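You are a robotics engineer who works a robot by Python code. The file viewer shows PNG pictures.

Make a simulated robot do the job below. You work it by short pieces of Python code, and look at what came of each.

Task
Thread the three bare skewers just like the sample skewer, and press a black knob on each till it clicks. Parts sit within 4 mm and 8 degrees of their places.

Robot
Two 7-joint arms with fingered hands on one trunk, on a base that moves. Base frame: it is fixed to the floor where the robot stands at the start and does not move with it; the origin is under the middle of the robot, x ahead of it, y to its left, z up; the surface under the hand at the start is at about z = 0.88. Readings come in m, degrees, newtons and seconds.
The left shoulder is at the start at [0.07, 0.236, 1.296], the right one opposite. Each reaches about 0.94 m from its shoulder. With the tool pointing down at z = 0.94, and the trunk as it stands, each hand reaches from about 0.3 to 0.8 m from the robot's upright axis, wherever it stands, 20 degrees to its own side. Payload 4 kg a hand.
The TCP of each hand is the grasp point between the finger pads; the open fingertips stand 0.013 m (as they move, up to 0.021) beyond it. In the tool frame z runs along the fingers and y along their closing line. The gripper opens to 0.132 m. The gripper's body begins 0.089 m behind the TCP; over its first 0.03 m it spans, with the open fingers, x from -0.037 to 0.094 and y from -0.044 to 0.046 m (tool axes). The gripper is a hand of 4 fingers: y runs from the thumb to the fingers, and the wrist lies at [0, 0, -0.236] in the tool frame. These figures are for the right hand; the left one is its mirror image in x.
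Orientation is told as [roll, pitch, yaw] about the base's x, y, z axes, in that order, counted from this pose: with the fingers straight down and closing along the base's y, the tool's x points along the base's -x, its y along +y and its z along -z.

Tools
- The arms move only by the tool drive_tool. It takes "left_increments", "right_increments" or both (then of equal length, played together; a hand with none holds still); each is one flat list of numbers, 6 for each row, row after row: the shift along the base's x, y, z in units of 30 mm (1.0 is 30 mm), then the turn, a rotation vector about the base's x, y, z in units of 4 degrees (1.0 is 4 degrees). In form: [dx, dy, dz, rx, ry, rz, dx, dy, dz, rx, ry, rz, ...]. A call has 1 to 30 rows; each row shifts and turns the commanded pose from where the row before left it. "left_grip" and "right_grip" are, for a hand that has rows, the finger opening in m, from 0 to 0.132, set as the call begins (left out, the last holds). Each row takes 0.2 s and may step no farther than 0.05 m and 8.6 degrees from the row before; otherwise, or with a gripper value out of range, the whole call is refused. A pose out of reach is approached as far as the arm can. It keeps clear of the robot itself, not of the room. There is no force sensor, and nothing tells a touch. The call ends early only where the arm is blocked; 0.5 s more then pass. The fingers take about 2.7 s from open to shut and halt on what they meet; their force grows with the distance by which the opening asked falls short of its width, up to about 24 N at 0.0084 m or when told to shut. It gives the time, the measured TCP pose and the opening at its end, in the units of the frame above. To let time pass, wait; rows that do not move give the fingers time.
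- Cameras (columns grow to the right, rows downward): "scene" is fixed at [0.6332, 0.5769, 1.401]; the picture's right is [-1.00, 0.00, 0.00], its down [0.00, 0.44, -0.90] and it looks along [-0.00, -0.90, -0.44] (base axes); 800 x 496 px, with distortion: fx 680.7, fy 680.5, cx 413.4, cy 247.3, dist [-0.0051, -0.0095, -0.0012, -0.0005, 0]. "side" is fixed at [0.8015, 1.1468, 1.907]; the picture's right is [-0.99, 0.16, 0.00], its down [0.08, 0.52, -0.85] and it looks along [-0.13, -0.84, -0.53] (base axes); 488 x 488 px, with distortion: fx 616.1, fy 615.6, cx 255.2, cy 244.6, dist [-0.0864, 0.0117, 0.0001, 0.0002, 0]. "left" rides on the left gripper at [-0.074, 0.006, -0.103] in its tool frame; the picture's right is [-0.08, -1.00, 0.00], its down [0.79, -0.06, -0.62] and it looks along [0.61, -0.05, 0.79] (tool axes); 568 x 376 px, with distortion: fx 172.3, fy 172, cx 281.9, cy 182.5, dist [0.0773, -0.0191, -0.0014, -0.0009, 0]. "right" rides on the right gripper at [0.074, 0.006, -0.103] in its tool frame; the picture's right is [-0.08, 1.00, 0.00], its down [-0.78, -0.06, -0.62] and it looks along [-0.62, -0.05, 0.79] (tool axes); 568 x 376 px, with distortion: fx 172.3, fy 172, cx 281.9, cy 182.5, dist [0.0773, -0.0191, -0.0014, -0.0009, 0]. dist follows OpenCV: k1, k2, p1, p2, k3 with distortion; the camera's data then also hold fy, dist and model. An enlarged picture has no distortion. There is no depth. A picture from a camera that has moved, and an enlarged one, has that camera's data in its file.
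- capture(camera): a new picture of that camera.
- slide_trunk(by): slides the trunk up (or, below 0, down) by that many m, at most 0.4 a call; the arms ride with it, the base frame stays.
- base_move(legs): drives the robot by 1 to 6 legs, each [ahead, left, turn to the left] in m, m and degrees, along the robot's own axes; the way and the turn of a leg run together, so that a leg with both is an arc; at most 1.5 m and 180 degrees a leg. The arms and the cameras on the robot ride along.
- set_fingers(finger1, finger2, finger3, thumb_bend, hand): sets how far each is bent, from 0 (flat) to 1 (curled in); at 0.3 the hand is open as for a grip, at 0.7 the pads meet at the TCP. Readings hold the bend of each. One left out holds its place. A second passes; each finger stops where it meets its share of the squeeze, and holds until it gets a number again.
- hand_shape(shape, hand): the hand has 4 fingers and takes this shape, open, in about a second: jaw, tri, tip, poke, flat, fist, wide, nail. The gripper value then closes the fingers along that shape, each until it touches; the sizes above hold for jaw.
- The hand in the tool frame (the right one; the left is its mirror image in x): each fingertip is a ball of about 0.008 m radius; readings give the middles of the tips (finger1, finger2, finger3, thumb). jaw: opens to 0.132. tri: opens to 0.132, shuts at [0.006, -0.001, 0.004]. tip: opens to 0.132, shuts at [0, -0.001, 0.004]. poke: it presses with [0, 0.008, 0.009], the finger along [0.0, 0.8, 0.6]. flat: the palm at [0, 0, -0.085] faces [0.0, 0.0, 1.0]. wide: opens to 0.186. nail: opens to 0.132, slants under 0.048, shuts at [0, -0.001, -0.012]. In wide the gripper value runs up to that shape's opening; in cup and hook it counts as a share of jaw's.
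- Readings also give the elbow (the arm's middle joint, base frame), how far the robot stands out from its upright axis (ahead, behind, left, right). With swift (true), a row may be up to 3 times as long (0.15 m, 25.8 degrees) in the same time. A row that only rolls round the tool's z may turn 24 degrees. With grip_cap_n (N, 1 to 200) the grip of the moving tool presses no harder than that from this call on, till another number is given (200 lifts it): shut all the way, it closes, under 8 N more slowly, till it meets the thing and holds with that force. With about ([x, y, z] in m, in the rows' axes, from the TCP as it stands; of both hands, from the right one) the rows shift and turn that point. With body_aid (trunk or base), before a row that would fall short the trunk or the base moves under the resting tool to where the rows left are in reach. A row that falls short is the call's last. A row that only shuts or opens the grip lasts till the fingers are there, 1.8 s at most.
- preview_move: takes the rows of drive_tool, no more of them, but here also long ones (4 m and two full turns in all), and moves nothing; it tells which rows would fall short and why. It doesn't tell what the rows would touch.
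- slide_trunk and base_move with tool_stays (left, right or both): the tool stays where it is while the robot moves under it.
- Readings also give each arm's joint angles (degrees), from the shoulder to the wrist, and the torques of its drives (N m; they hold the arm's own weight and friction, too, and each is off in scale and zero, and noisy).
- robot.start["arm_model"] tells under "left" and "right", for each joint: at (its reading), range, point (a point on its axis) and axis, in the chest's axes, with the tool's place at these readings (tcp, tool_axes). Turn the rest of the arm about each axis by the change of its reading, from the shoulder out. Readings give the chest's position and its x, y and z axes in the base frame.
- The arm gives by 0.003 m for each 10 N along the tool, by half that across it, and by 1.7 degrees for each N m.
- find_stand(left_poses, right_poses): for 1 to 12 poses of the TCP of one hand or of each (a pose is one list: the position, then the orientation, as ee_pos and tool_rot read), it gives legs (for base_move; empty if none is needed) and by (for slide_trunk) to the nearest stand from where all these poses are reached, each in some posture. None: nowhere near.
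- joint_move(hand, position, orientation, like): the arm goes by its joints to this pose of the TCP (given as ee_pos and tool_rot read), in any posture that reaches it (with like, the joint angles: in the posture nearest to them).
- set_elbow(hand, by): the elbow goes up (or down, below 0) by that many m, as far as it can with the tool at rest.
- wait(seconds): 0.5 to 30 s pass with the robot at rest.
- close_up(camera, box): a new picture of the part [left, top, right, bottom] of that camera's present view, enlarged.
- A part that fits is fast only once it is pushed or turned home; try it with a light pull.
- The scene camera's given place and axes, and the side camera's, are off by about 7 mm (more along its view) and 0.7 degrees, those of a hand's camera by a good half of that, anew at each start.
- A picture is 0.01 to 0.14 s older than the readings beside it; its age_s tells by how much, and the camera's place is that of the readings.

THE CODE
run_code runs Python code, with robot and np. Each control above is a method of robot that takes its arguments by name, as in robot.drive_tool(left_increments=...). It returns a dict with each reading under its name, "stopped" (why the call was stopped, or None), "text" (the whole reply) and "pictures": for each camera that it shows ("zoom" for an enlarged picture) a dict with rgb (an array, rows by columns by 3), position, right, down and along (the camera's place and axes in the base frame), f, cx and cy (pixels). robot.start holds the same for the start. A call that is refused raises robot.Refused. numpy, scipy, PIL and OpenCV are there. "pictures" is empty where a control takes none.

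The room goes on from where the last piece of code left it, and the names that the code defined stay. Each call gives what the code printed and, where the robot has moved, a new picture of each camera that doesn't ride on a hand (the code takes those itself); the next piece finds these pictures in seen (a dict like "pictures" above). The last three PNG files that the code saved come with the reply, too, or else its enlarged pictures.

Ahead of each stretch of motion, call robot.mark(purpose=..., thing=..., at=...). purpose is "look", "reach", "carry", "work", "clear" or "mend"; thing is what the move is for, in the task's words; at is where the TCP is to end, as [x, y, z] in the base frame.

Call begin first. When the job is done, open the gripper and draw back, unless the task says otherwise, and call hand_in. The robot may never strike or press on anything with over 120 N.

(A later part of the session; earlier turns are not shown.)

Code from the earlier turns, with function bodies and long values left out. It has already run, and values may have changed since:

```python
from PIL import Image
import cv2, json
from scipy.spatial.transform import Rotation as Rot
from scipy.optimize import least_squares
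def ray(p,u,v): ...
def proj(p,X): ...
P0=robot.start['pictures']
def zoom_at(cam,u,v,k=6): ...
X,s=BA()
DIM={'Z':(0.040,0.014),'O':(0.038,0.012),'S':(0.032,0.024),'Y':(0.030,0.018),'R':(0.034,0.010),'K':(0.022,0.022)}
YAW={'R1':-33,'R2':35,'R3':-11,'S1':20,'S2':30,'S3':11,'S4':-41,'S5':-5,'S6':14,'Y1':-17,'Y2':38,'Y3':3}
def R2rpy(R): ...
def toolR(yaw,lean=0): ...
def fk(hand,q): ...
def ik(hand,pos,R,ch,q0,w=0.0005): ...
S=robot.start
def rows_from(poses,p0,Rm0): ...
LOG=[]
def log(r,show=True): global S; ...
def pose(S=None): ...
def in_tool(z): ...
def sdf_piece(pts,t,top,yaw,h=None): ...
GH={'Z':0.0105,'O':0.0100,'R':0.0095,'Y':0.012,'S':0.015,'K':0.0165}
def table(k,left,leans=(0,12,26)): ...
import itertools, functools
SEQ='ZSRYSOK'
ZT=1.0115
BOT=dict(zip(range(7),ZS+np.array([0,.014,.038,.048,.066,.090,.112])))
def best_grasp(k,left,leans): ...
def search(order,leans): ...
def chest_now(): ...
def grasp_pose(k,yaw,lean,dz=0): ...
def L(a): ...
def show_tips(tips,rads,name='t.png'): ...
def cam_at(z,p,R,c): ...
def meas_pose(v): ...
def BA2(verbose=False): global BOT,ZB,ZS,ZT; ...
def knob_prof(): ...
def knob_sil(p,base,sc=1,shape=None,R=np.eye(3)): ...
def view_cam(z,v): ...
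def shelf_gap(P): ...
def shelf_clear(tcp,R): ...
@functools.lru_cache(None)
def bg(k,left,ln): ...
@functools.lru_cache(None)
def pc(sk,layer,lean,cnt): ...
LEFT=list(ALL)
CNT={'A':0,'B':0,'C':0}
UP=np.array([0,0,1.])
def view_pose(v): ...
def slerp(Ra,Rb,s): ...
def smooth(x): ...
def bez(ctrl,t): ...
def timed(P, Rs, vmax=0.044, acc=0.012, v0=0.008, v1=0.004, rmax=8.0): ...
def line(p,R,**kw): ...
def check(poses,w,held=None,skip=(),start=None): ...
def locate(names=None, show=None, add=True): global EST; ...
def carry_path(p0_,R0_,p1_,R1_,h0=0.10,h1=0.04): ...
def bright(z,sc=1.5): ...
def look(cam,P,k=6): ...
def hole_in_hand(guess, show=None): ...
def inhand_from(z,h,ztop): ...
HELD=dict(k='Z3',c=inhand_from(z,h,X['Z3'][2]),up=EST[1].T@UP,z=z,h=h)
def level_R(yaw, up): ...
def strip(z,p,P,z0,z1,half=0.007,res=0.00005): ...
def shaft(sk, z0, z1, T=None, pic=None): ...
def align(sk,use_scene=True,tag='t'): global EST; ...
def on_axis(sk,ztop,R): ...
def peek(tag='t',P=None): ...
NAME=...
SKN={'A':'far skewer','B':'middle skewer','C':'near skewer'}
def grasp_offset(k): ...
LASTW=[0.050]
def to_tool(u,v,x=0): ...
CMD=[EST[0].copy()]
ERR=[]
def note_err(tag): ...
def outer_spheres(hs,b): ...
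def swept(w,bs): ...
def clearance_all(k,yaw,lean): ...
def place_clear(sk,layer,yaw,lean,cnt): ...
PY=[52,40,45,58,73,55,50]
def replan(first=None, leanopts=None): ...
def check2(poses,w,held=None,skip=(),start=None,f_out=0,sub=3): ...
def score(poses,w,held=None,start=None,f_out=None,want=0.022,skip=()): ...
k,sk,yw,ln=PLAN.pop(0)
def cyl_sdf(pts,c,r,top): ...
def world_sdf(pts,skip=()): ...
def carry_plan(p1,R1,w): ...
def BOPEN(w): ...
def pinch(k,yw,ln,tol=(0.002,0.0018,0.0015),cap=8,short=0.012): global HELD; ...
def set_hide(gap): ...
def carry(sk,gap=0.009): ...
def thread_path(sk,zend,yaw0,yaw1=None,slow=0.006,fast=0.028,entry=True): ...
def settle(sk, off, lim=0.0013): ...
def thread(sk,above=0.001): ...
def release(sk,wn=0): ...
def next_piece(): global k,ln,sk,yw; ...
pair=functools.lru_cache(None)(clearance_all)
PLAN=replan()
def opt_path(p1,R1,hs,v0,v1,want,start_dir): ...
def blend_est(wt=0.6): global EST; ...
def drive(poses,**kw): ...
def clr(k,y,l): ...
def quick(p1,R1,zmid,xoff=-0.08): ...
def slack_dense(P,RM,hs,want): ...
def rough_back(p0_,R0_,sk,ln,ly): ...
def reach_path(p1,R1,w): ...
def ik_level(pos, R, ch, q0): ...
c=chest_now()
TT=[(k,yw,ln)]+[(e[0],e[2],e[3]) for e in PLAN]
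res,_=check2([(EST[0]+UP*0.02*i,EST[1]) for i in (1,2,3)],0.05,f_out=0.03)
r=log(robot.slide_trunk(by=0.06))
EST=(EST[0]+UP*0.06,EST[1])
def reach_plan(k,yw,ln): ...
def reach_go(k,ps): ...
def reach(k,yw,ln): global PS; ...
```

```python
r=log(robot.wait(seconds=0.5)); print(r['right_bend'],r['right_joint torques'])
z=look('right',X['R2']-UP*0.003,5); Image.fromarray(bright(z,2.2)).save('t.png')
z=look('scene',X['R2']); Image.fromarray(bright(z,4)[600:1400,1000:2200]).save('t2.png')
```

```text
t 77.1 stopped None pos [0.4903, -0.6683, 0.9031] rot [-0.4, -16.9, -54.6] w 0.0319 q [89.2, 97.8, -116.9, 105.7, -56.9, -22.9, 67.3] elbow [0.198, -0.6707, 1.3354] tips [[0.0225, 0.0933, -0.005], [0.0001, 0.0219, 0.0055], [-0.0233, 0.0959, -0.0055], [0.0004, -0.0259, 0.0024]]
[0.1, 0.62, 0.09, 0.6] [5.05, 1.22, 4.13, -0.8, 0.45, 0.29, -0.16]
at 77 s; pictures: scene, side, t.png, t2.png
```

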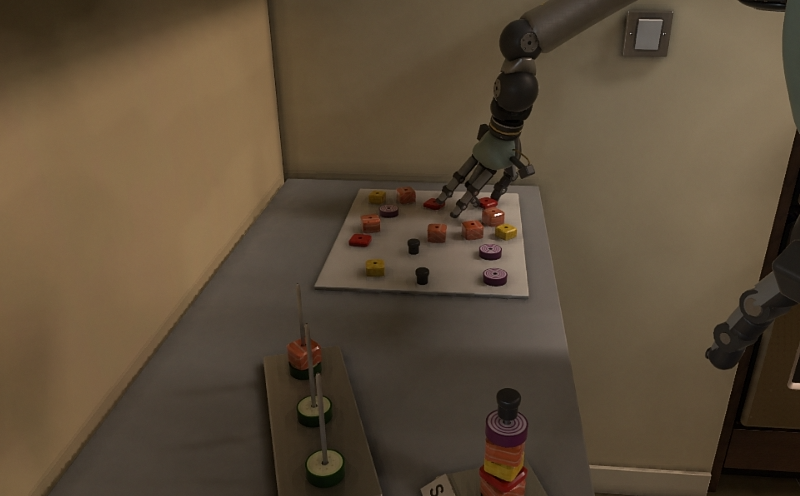

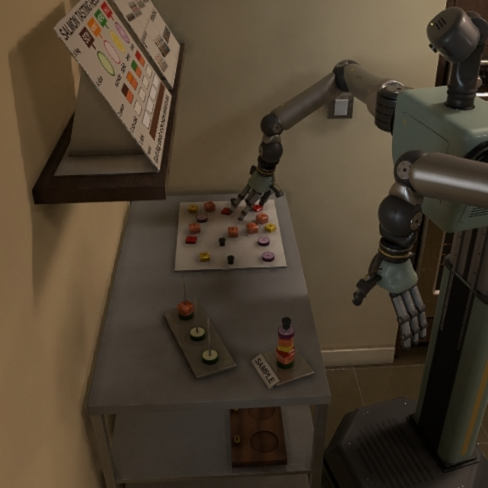

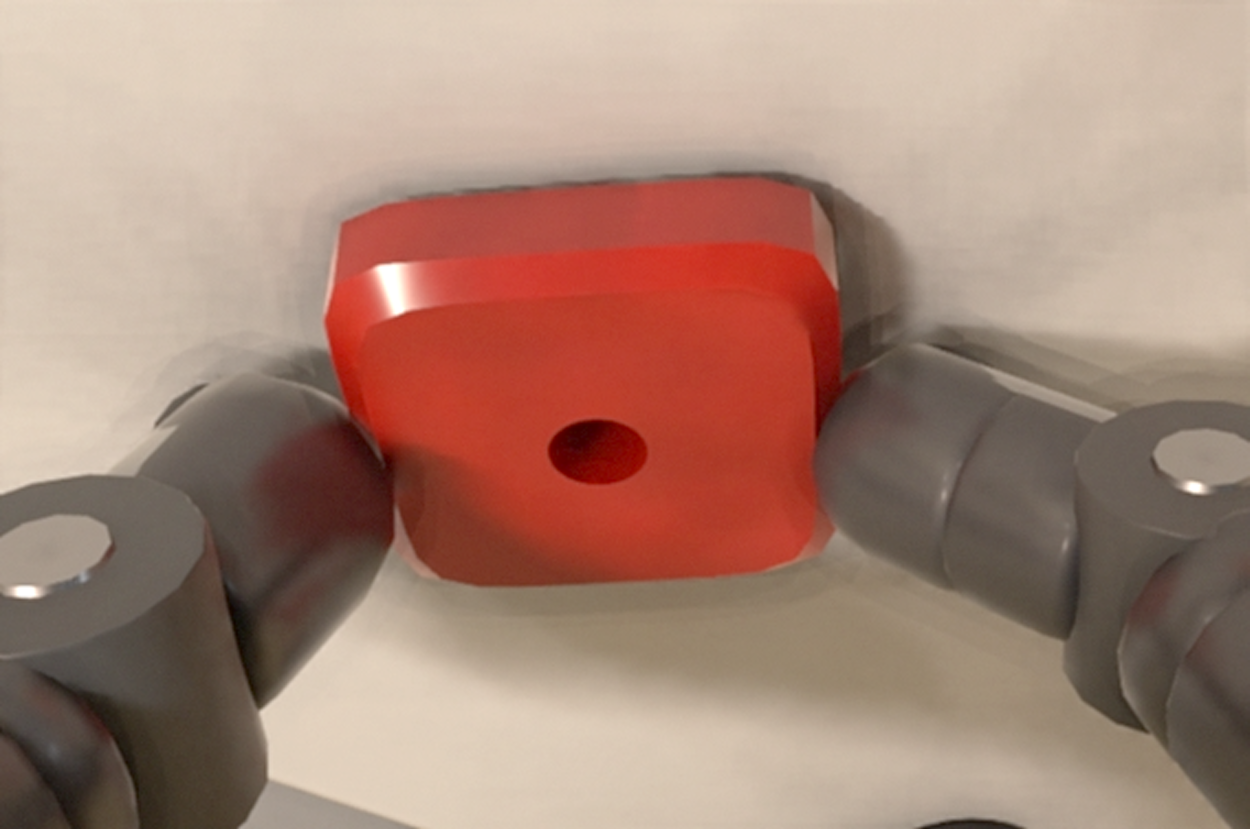

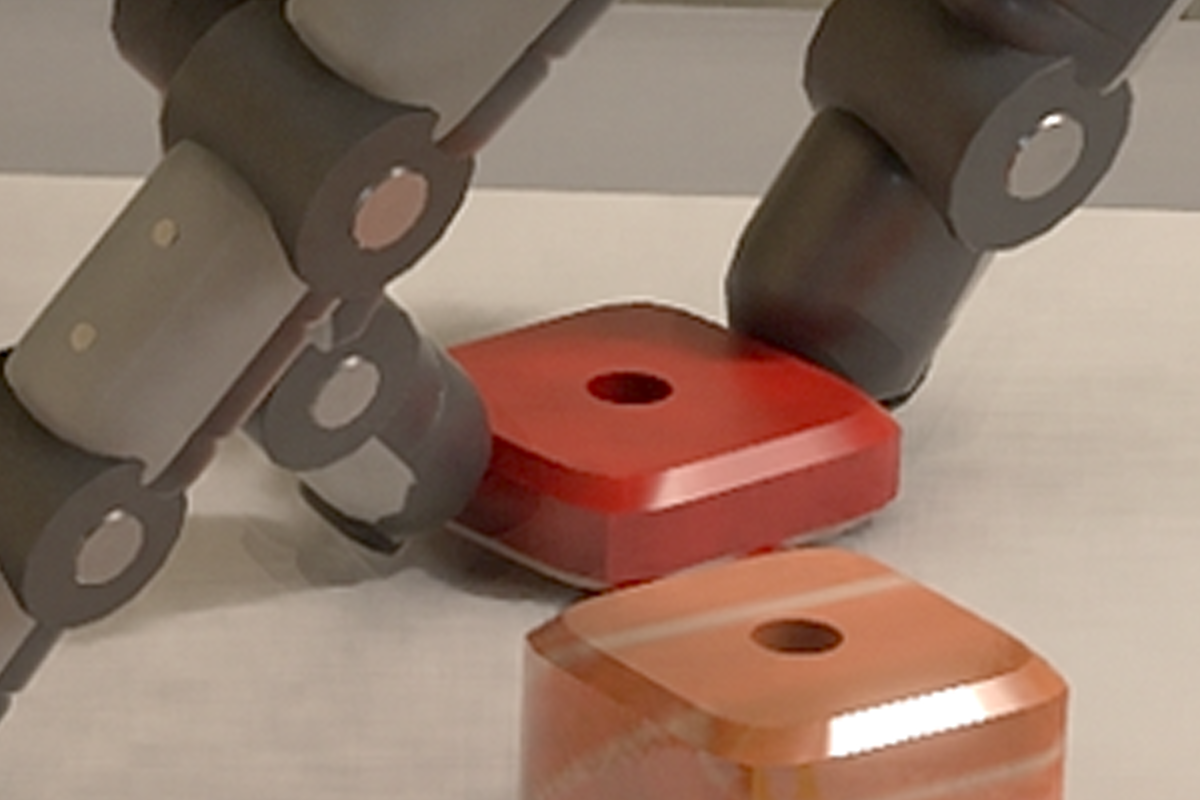

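```python
locate(add=False); z,h=hole_in_hand(HELD['c']); HELD['c']=inhand_from(z,h,X['R2'][2]); print(HELD['c']*1000,h)
R1=level_R(45,HELD['up'])
robot.mark(purpose='carry',thing='red pepper piece onto the far skewer',at=L(on_axis('A',BOT[2]+0.01,R1)))
r=drive([(EST[0]+UP*dz,EST[1]) for dz in (0.002,0.006,0.011,0.015)]); print(r['right_fingertips'],r['right_bend'])
z,h=hole_in_hand(HELD['c']); print(h,proj(in_tool(z),HELD['c'])); peek('t')
```

```text
located by 2 holes; true-reading mm [ 0.1 -0.8 -0.4] true-goal mm [ 0.5 -0.1 -0.6] rms 0.78
[ 2.39031142 -1.9875349   4.81499482] (np.float64(277.3697534976682), np.float64(188.10326449033977), np.int32(54), np.int32(35))
t 79.1 rows 4 stopped None read-goal mm [ 0.3  2.3 -0.7] deg [ 0.1 -0.3  0. ] w 0.0317 q [  90.   99. -115.  107.  -60.  -23.   68.] elbow [0.1895, -0.6711, 1.3375] shelf 0.275
[[0.0229, 0.0913, -0.0033], [-0.0003, 0.0228, 0.0057], [-0.0225, 0.0954, -0.006], [0.0004, -0.0259, 0.0024]] [0.14, 0.61, 0.08, 0.6]
(np.float64(287.6338315217391), np.float64(184.96671195652175), np.int32(53), np.int32(35)) [[283.1697535  188.10326449]]
at 79 s; pictures: scene, side, t.png
```

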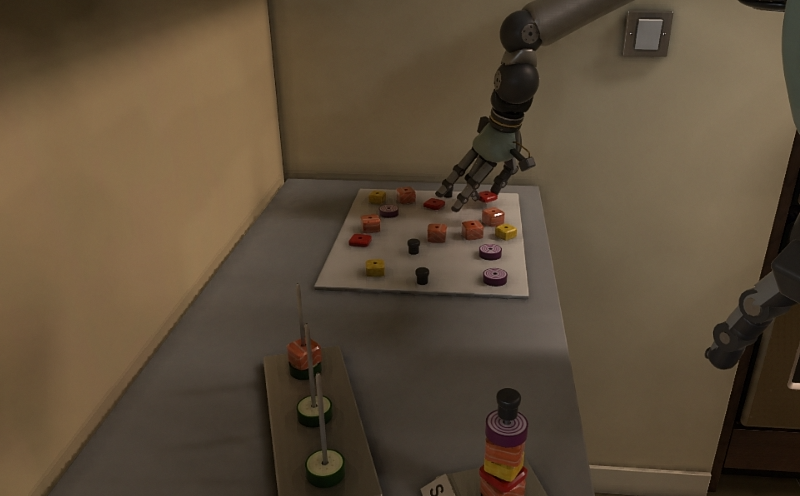

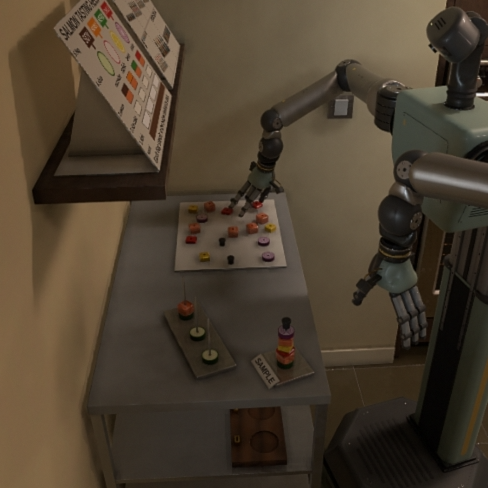

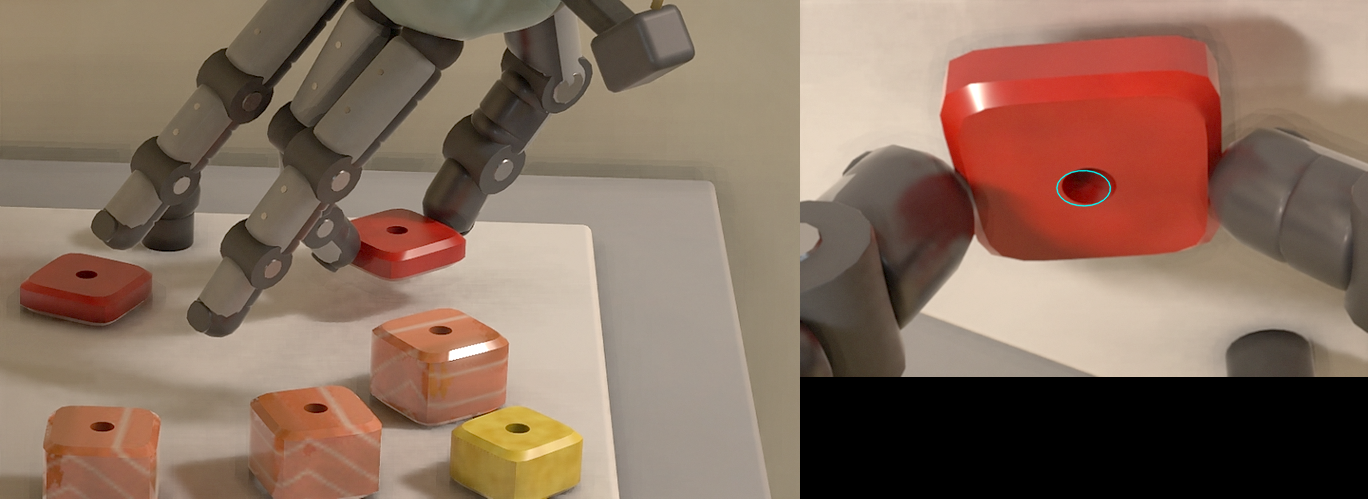

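```python
def update_c(z,h):
    pz=in_tool(z); d=ray(pz,h[0],h[1]); o=pz['position']; HELD['c']=o+d*((HELD['c']-o)@d)
update_c(z,h); blend_est(0.4)
off=carry(sk)
```

```text
path 0.640 m, top z 1.063, slack -0.2 low [('A', 9.0), ('floor', 12.6), ('S5', 18.7), ('R1', 19.6), ('S2', 20.3)]
t 84.5 rows 21 stopped None read-goal mm [ 0.3  1.  -1.7] deg [ 0.1  0.1 -0.3] w 0.0317 q [  98.   25. -107.   74.  -62.    6.   15.] elbow [0.5089, -0.3931, 1.3895] shelf 0.037
tips [[0.0229, 0.0913, -0.0033], [-0.0003, 0.0228, 0.0057], [-0.0225, 0.0954, -0.006], [0.0004, -0.0259, 0.0024]] [0.14, 0.61, 0.08, 0.6]
shafts ['A', 'B'] moved in hand px [ 1.  -0.2] true-reading [ 0.6   0.06 -0.21] true-goal [ 1.03  1.41 -0.86] dc [-0.08  0.1   0.15] res [-0.2  0.1  0.4 -0.2  0.1 -0.2]
hole - tip mm [ 1.02  1.57 18.05] tilt 0.13
arm error hoverA [-0.5 -0.6 -2.6]
at 84 s; pictures: scene, side, t.png
```

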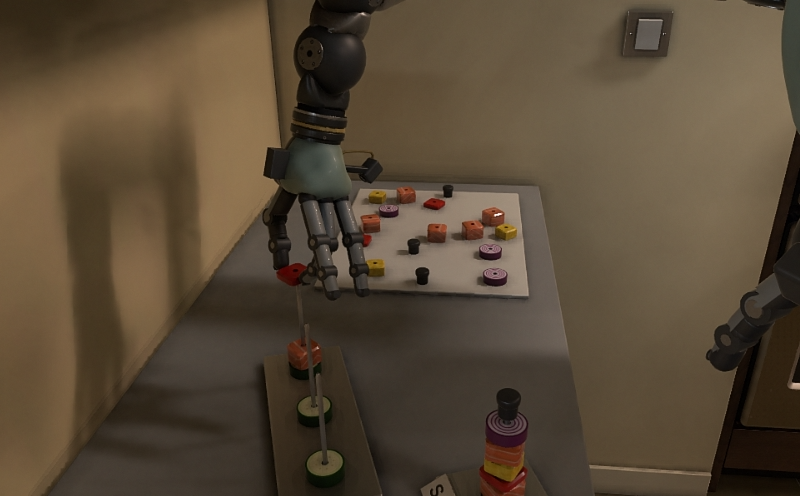

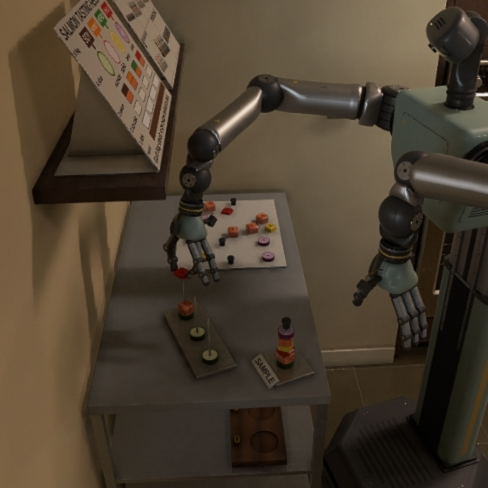

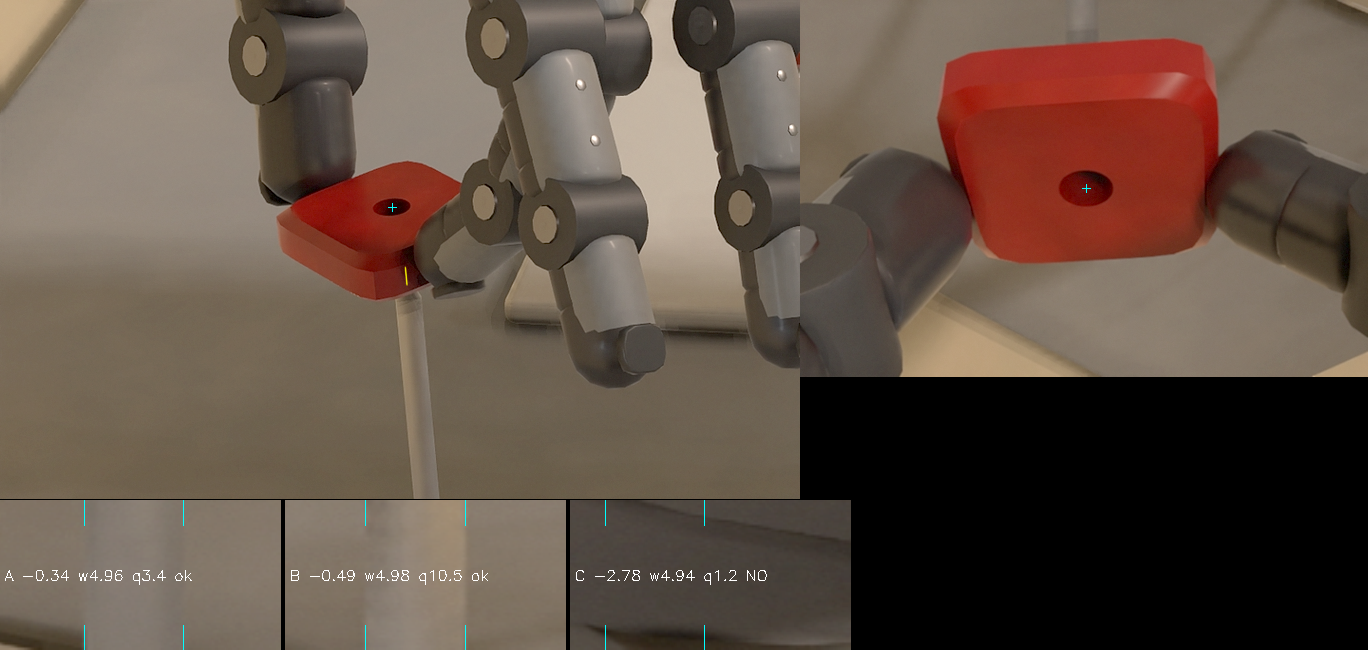

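```python
off=settle(sk,off)
if np.hypot(*off[:2])<0.0013: thread(sk)
```

```text
t 85.1 rows 2 stopped None read-goal mm [-3.  -0.2 -0.7] deg [0.  0.2 0.1] w 0.0317 q [  98.   25. -107.   74.  -62.    6.   15.] elbow [0.5093, -0.3953, 1.3885] shelf 0.039
shafts ['A', 'B'] moved in hand px [ 0.3 -0.1] true-reading [ 1.12 -0.22 -0.01] true-goal [-0.66 -0.59 -0.36] dc [-0.07  0.01  0.12] res [-0.1  0.1  0.4 -0.   0.1 -0. ]
hole - tip mm [-0.61 -0.5  13.08] tilt 0.19
[('As', 6.7), ('A', 13.8), ('B', 14.6), ('shelf', 31.5)]
t 87.6 rows 10 stopped None read-goal mm [-0.8 -0.   2. ] deg [-0.  -0.4  0.1] w 0.0318 q [  89.   23. -110.   70.  -54.    2.   12.] elbow [0.5133, -0.386, 1.3386] shelf 0.104
at 88 s; pictures: scene, side, t1.png, t2.png
```

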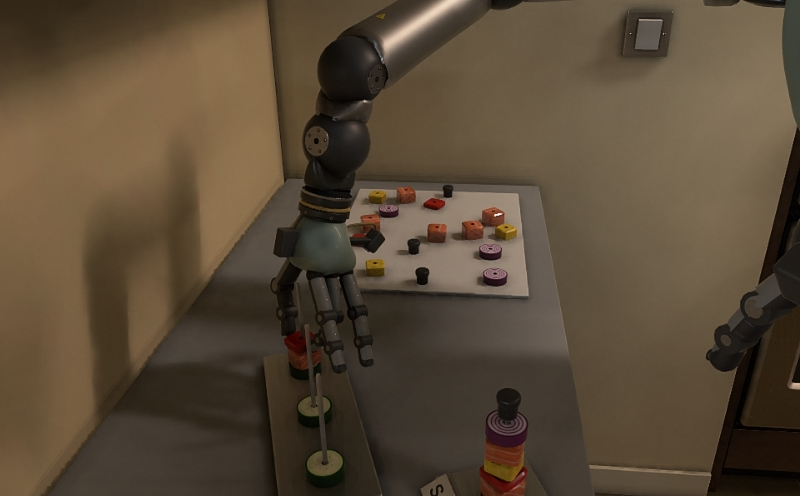

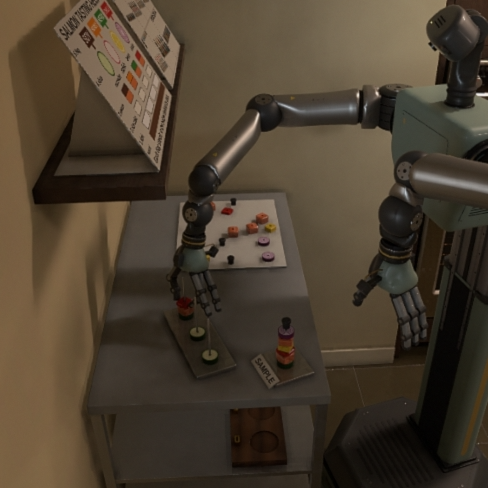

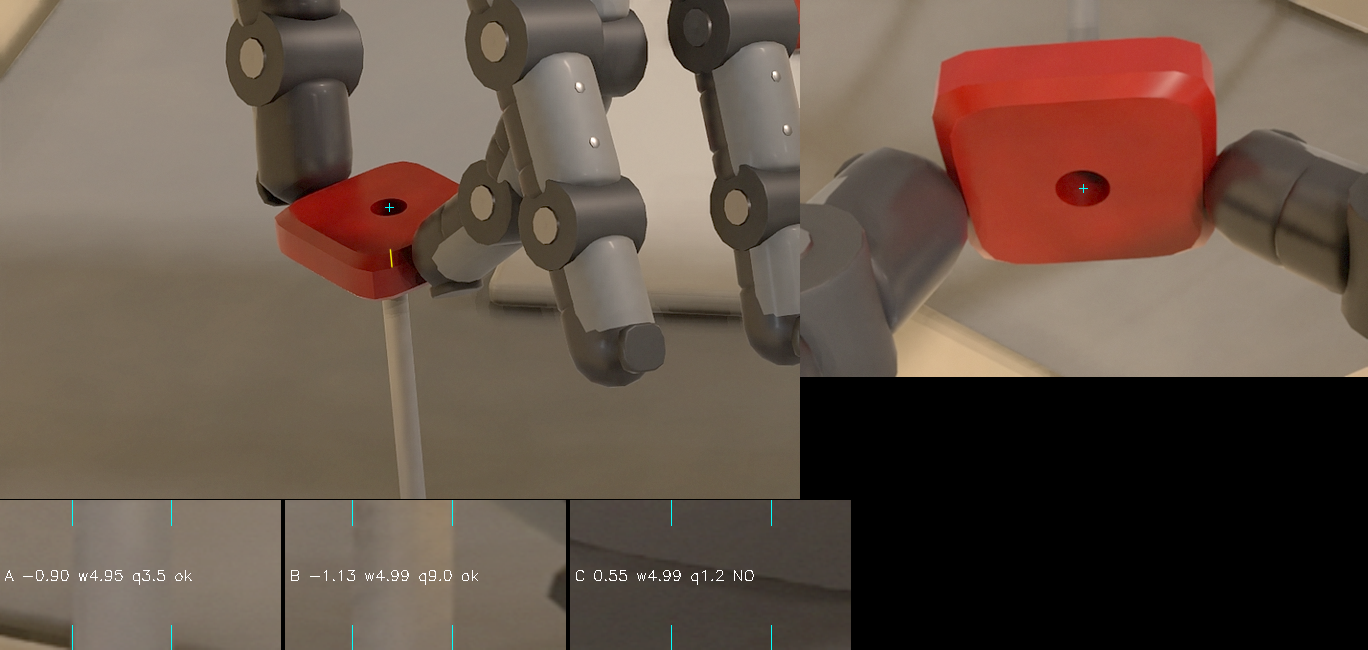

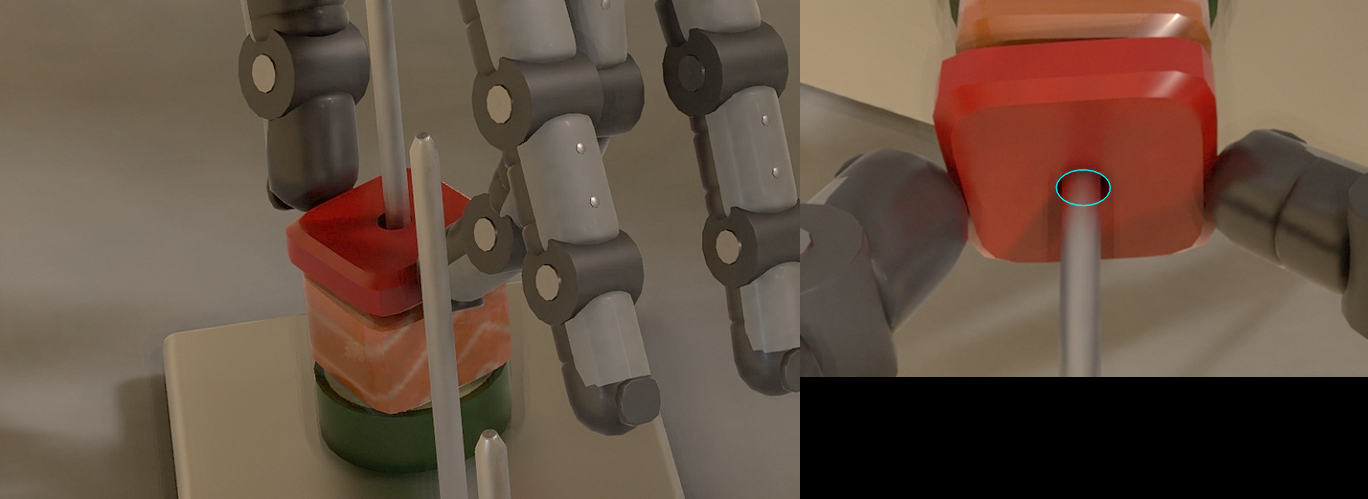

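```python
c=chest_now(); SHO=c[0]+c[1]@np.array([0.066,-0.233,0])
def span(p,R): return np.linalg.norm(p-R[:,2]*0.3145-SHO)
print([(n_,round(span(*pp),3)) for n_,pp in [('Y1 73 8',grasp_pose('Y1',73,8)),('Y1 73 22',grasp_pose('Y1',73,22)),('Y1 -17 14',grasp_pose('Y1',-17,14)),('C 45 6',(np.r_[X['C'][:2],0.945],toolR(45,6))),('C 45 12',(np.r_[X['C'][:2],0.945],toolR(45,12)))]])
def best_grasp(k,left,leans):
    yaws=range(-50,86,5) if k[0] in 'ZOK' else [YAW[k]+d for d in(-90,0,90) if -62<=YAW[k]+d<=86]
    b=[(-1,-1,0,0)]
    for y in yaws:
        for ln in leans:
            if span(*grasp_pose(k,y,ln))>0.60: continue
            pr=pair(k,y,ln); c=min([pr[j] for j in left if j!=k]+[0.05])
            b.append((min(c,0.014)-abs(y-35)*2e-5,c,y,ln))
    return max(b)
def replan():
    @functools.lru_cache(None)
    def pc(sk,layer,lean,cnt):
        r=place_clear(sk,layer,PY[layer],lean,dict(zip('ABC',cnt)))
        return min(min(v+(4 if j==sk else 0) for j,v in r.items())/1000,shelf_clear(np.r_[X[sk][:2],ZT+0.022+GH[SEQ[layer]]+0.004],toolR(min(PY[layer],55),lean))-0.005)
    @functools.lru_cache(None)
    def bg(k,left,ln): return best_grasp(k,left,(ln,))
    beam=[(1,0,[],tuple(LEFT),tuple(CNT[j] for j in 'ABC'))]
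    for i in range(len(LEFT)):
        nb={}
        for mn,sm,seq,left,cnt in beam:
            for si,sk in enumerate('ABC'):
                ly=cnt[si]
                if ly==7 or (ly==6 and min(cnt)<6): continue
                for k in left:
                    if k[0]!=SEQ[ly]: continue
                    for ln in ((22,26) if ly==1 else (12,18) if ly in(2,6) else (14,22)):
                        c=pc(sk,ly,ln,cnt)
                        if c<0.006: continue
                        g=bg(k,left,ln); l2=tuple(j for j in left if j!=k); c2=tuple(n_+(j==si) for j,n_ in enumerate(cnt))
                        e=(min(mn,g[1],c,0.007),sm+g[0]+min(c,0.016)-ln*(2e-4 if ly in(2,5) else 5e-5),seq+[(k,sk,g[2],ln,round(g[1]*1000),round(c*1000))],l2,c2)
                        if (l2,c2) not in nb or e[:2]>nb[l2,c2][:2]: nb[l2,c2]=e
        beam=sorted(nb.values(),key=lambda e:(round(e[0],3),e[1]),reverse=True)[:250]
        if not beam: print('dead',i);return
    for e in beam[0][2]: print(e)
    return [e[:4] for e in beam[0][2]]
CNT['A']+=1; PLAN=replan(); CNT['A']-=1
def pred_err(p,kind):
    E=[e for e in ERR[1:] if e[0].startswith(kind)]
    w=np.array([np.exp(-np.linalg.norm(e[1][:2]-p[:2])/0.12)*0.85**(len(E)-i) for i,e in enumerate(E)]); return (w[:,None]*np.array([e[3] for e in E])).sum(0)/w.sum()
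def with_ff(ps,kind):
    # spread the expected change of the arm's own error over the middle of the way
    d=(EST[0]-CMD[0])-pred_err(ps[-1][0],kind); d=np.clip(d,-0.0025,0.0025); n=len(ps)
    return [(p+d*smooth((i+1-2)/(n-6)),R) for i,(p,R) in enumerate(ps)],d
def drive_ff(ps,kind):
    global EST
    p2,d=with_ff(ps,kind); drive(p2); EST=ps[-1]
def reach_go(k,ps):
    robot.mark(purpose='reach',thing=NAME[k[0]],at=L(ps[-1][0]))
    drive_ff(ps,'pick')
    rp=locate(); print('piece from pinch (along, across, height) mm',(grasp_offset(k)*1000).round(1))
    z=look('right',X[k]-UP*0.005,3); a=bright(look('scene',X[k]),1); b=bright(z,1)
    im=np.zeros((499,1368,3),np.uint8); im[:499,:800]=a; im[:b.shape[0],800:800+b.shape[1]]=b; Image.fromarray(im).save('t.png')
def carry(sk,gap=0.009):
    t=HELD['k'][0]; ly=CNT[sk]; assert SEQ[ly]==t
    R1=level_R(min(PY[ly],55),HELD['up']); p1=on_axis(sk,ZT+gap+DIM[t][1],R1)
    ps=carry_plan(p1,R1,DIM[t][0])
    robot.mark(purpose='carry',thing=NAME[t]+' onto the '+SKN[sk],at=L(on_axis(sk,BOT[ly]+DIM[t][1],R1)))
    drive_ff(ps,'hover'); print('tips',S['right_fingertips'],S['right_bend']); set_hide(gap-0.002)
    if t!='K': off=align(sk); note_err('hover'+sk); return off
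def pinch(k,yw,ln,tol=(0.0025,0.0022,0.0015),cap=7,short=0.012):
    global HELD
    note_err('pick'); g=grasp_offset(k)
    if abs(g[0])>tol[0] or abs(g[1])>tol[1] or g[2]-GH[k[0]]>tol[2]:
        pg,Rg=grasp_pose(k,yw,ln); drive([(pg,Rg)])
    r=drive([EST]*6,grip=DIM[k[0]][0]-short,cap=cap); LASTW[0]=0.0
    LEFT.remove(k); locate(add=False)
    if k[0]=='K': HELD=dict(k=k,up=EST[1].T@UP,c=EST[1].T@(X[k]-EST[0])); return
    c0=EST[1].T@(X[k]-EST[0]); z,h=hole_in_hand(c0)
    HELD=dict(k=k,c=inhand_from(z,h,X[k][2]),up=EST[1].T@UP,dyaw=YAW.get(k,yw)-R2rpy(EST[1])[2],hpx=h[2:])
    print('in hand',(HELD['c']*1000).round(1),'shifted by',((HELD['c']-c0)*1000).round(1),'hole px',h[2:],'pinch height %.1f'%(grasp_offset(k)[2]*1000),r['right_bend'])
    peek('t0')
if PLAN: next_piece()
```

```text
[('Y1 73 8', np.float64(0.68)), ('Y1 73 22', np.float64(0.715)), ('Y1 -17 14', np.float64(0.597)), ('C 45 6', np.float64(0.639)), ('C 45 12', np.float64(0.608))]
('Y3', 'A', 3, 22, 26, 20)
('S3', 'B', 11, 22, 6, 7)
('R3', 'B', -11, 12, 50, 13)
('S1', 'A', 20, 22, 6, 17)
('O2', 'A', 60, 22, 15, 21)
('S6', 'C', 14, 26, 20, 14)
('Y2', 'B', -52, 14, 19, 19)
('S2', 'B', 30, 14, 50, 22)
('R1', 'C', 57, 12, 44, 11)
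('O1', 'B', -10, 14, 14, 25)
('Y1', 'C', -17, 14, 50, 19)
('S5', 'C', 85, 14, 33, 22)
('O3', 'C', 35, 14, 50, 25)
('K3', 'A', 35, 18, 50, 12)
('K1', 'B', 35, 12, 18, 17)
('K2', 'C', 35, 12, 50, 17)
t 89.3 rows 1 stopped None read-goal mm [-0.7 -0.1  2.2] deg [-0.  -0.4  0.1] w 0.0413 q [  89.   23. -110.   70.  -54.    2.   12.] elbow [0.5133, -0.386, 1.3386] shelf 0.104
NEXT Y3 A 3 22
path 0.303 m, top z 0.990, slack 0.1 A [('floor', 3.5), ('As', 4.4), ('Y3', 5.8), ('A', 17.1), ('B', 19.3)]
there and back: every row is in reach
t 92.9 rows 13 stopped None read-goal mm [-0.8 -0.  -0.6] deg [-0.3 -0.   0.1] w 0.0414 q [  86.   61. -113.   99.  -46.  -21.   38.] elbow [0.3991, -0.5861, 1.3279] shelf 0.192
located by 3 holes; true-reading mm [ 0.2 -0.4  0. ] true-goal mm [-0.3  0.2 -0.6] rms 0.89
piece from pinch (along, across, height) mm [-0.2  0.3 12.4]
at 93 s; pictures: scene, side, t3.png, t.png
```

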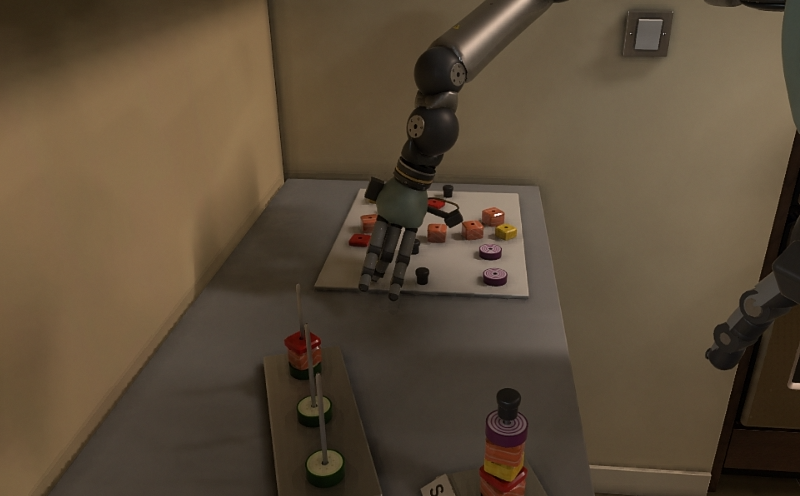

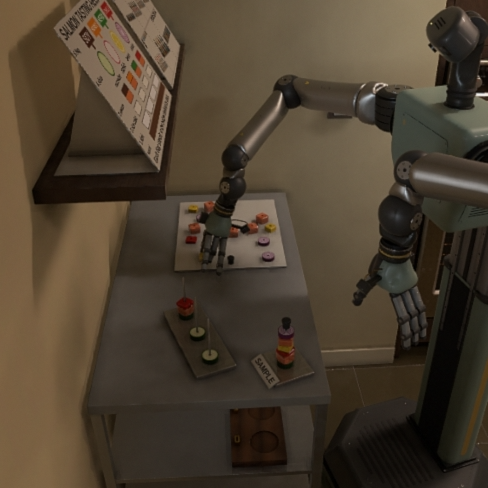

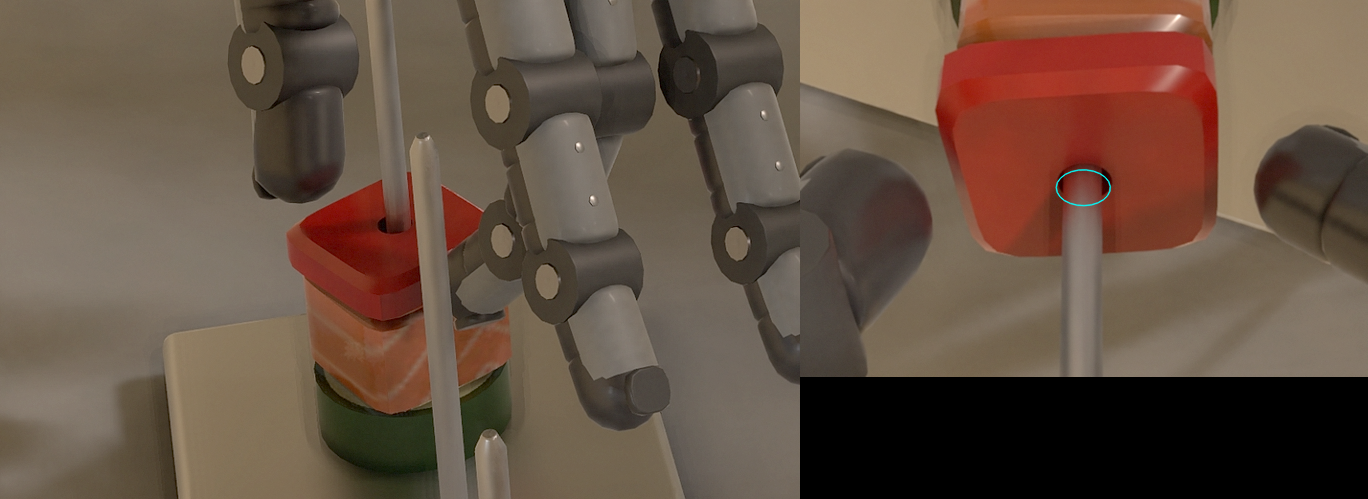

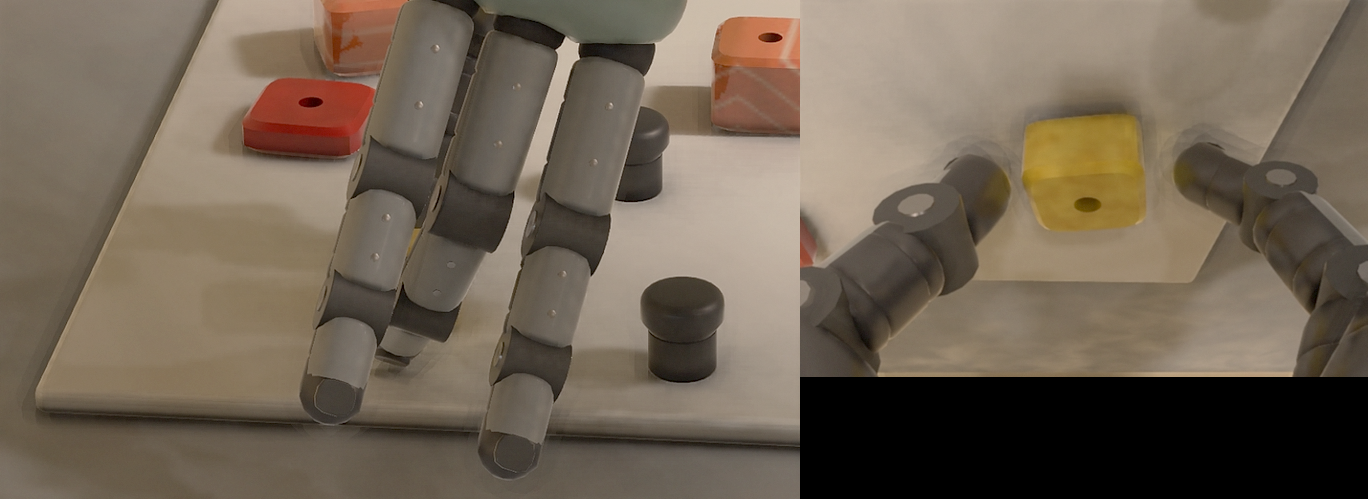

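```python
pinch(k,yw,ln); off=carry(sk)
```

```text
arm error pick [-1.6 -1.  -2.4]
t 94.9 rows 6 stopped None read-goal mm [-0.2  0.  -0.1] deg [-0.3 -0.1 -0. ] w 0.0275 q [  86.   61. -113.   99.  -46.  -21.   38.] elbow [0.4029, -0.5841, 1.3268] shelf 0.192
located by 2 holes; true-reading mm [-0.1 -0.2 -0.3] true-goal mm [-0.3  0.3 -0.4] rms 0.25
in hand [-2.6 -0.9 -1.2] shifted by [ 0.1  0.7 -0.1] hole px (np.int32(54), np.int32(24)) pinch height 12.1 [0.15, 0.63, 0.17, 0.61]
path 0.325 m, top z 1.062, slack 1.0 floor [('floor', -6.0), ('A', 9.0), ('K3', 24.9), ('shelf', 26.4), ('B', 37.5)]
t 98.2 rows 14 stopped None read-goal mm [0.5 1.6 0.4] deg [ 0.1 -0.1 -0.4] w 0.0274 q [  98.   31. -108.   80.  -55.    7.    6.] elbow [0.4978, -0.4272, 1.3873] shelf 0.047
tips [[0.0222, 0.0884, -0.0011], [0.0003, 0.0202, 0.0057], [-0.023, 0.0868, -0.0004], [-0.0006, -0.0235, 0.0037]] [0.15, 0.63, 0.17, 0.61]
shafts ['A', 'B'] moved in hand px [-0.4  3.3] true-reading [-0.32 -0.74 -0.06] true-goal [-0.94  0.34  0.19] dc [-0.22 -0.05 -0.34] res [ 0.2 -0.5 -0.5  0.   0.3 -0.1]
hole - tip mm [-0.86  0.37 27.61] tilt 0.04
arm error hoverA [-1.5 -0.2 -1.8]
at 98 s; pictures: scene, side, t0.png, t.png
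```

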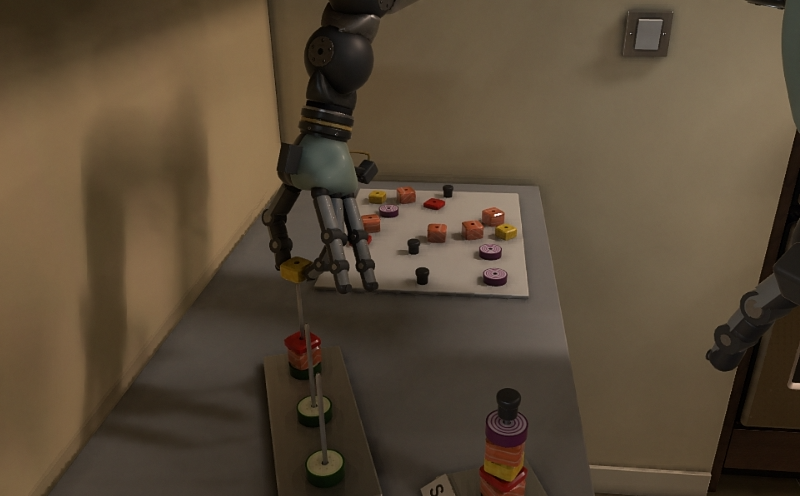

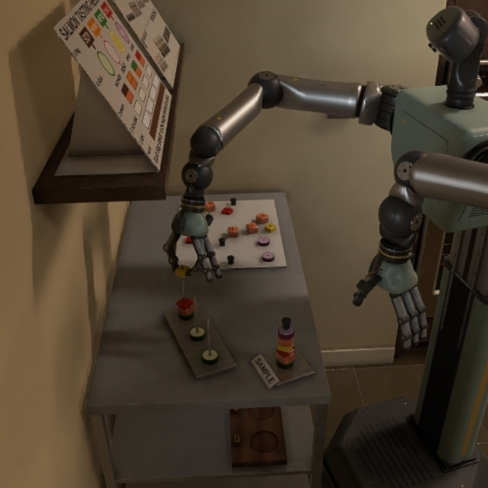

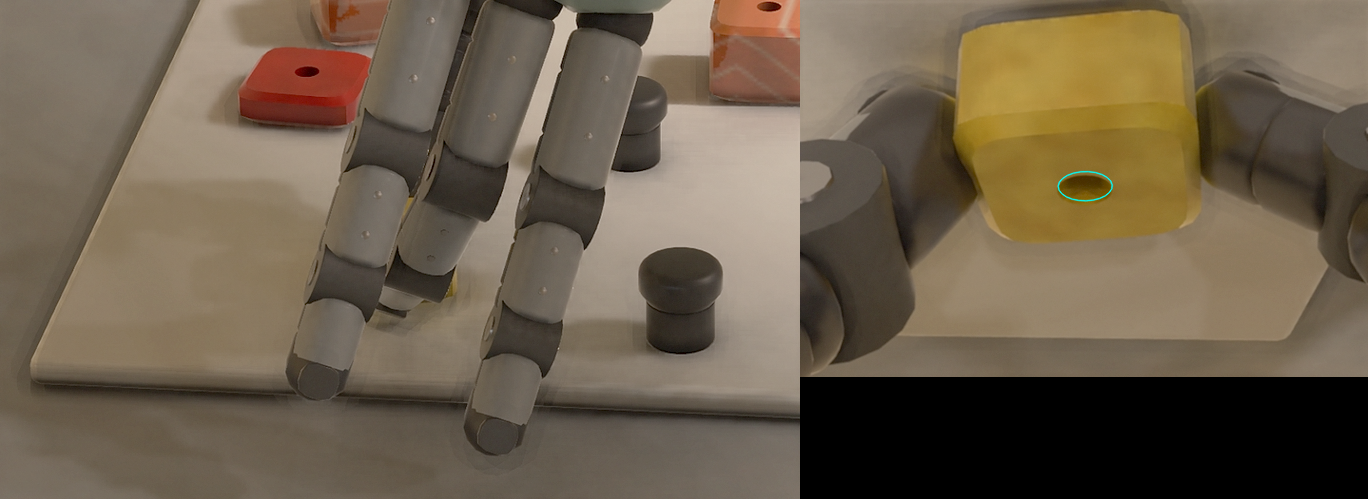

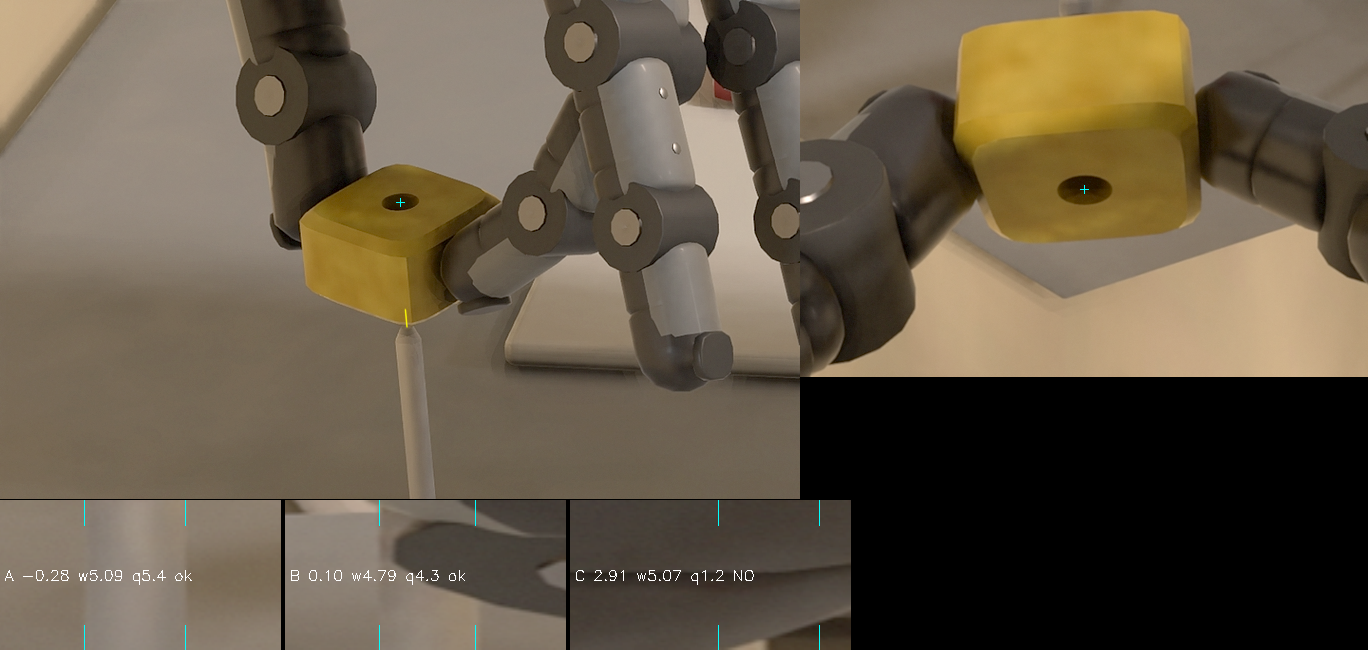

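```python
def hand_zoom(): return zoom_at('right',*proj(in_tool(P0['right']),HELD['c'])[0])
def edges(z):
    g=cv2.GaussianBlur(z['rgb'].astype(np.float32),(0,0),1.5); c=g/(g.sum(2,keepdims=True)+10)*300; f=np.concatenate([c,np.log(g.mean(2,keepdims=True)+5)*40],2)
    e=np.sqrt(sum(cv2.Sobel(f[...,i],cv2.CV_32F,1,0)**2+cv2.Sobel(f[...,i],cv2.CV_32F,0,1)**2 for i in range(4))); return np.sqrt(np.minimum(e,60)).astype(np.float32)
def thread_checked(sk,above=0.001):
    z0=hand_zoom(); w0=S['right_grip_width']; thread(sk,above); z1=hand_zoom()
    a,b=edges(z0),edges(z1); m=cv2.matchTemplate(b,a[70:260,150:420],cv2.TM_CCOEFF_NORMED); _,q,_,loc=cv2.minMaxLoc(m); sh=np.array(loc)-[150,70]
    ok=np.abs(sh).max()<=9 and abs(S['right_grip_width']-w0)<0.0015; print('in-hand shift px',sh,'match %.2f'%q,'ok',ok); return ok
import os
def compact(names,out='c.png'):
    ims=[np.array(Image.open(n+'.png')) for n in names]
    for n in ('t','t0','t1','t2','t3'):
        if os.path.exists(n+'.png'): os.remove(n+'.png')
    im=np.vstack(ims); Image.fromarray(im).resize((int(im.shape[1]*0.7),int(im.shape[0]*0.7)),Image.LANCZOS).save(out)
def place_and_next():
    global off
    off=settle(sk,off)
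    if np.hypot(*off[:2])>0.0014: print('NOT CENTRED'); return
    if not thread_checked(sk): return
    n=len(LOG); next_piece()
    compact(['t3','t'] if len(LOG)>n+1 else ['t3'])
def grab_and_carry(**kw):
    global off
    pinch(k,yw,ln,**kw); off=carry(sk); compact(['t'])
place_and_next()
```

```text
[('As', 4.9), ('A', 12.0), ('B', 34.0), ('shelf', 36.1)]
t 101.4 rows 11 stopped None read-goal mm [ 0.6 -0.8 -0.7] deg [0.4 0.3 0.4] w 0.0274 q [  89.   28. -110.   73.  -48.    7.   -2.] elbow [0.5049, -0.4155, 1.3387] shelf 0.104
in-hand shift px [0 0] match 0.84 ok True
t 103.1 rows 1 stopped None read-goal mm [ 0.5 -0.6 -0.7] deg [0.3 0.4 0.4] w 0.0421 q [  89.   28. -110.   73.  -48.    7.   -2.] elbow [0.5053, -0.4149, 1.3414] shelf 0.104
NEXT S3 B 11 22
path 0.457 m, top z 1.003, slack 0.2 As [('S3', 4.3), ('As', 5.3), ('R3', 6.1), ('floor', 8.0), ('K2', 11.0)]
there and back: every row is in reach
t 107.7 rows 17 stopped None read-goal mm [-0.7 -0.6 -1.3] deg [ 0.1  0.1 -0.1] w 0.0422 q [  85.   73. -112.   82.  -40.   -1.    8.] elbow [0.344, -0.622, 1.3319] shelf 0.180
located by 3 holes; true-reading mm [-0.4 -0.7  0.1] true-goal mm [-0.9 -0.2 -1.1] rms 0.50
piece from pinch (along, across, height) mm [ 0.   1.  16.4]
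at 108 s; pictures: scene, side, c.png
```

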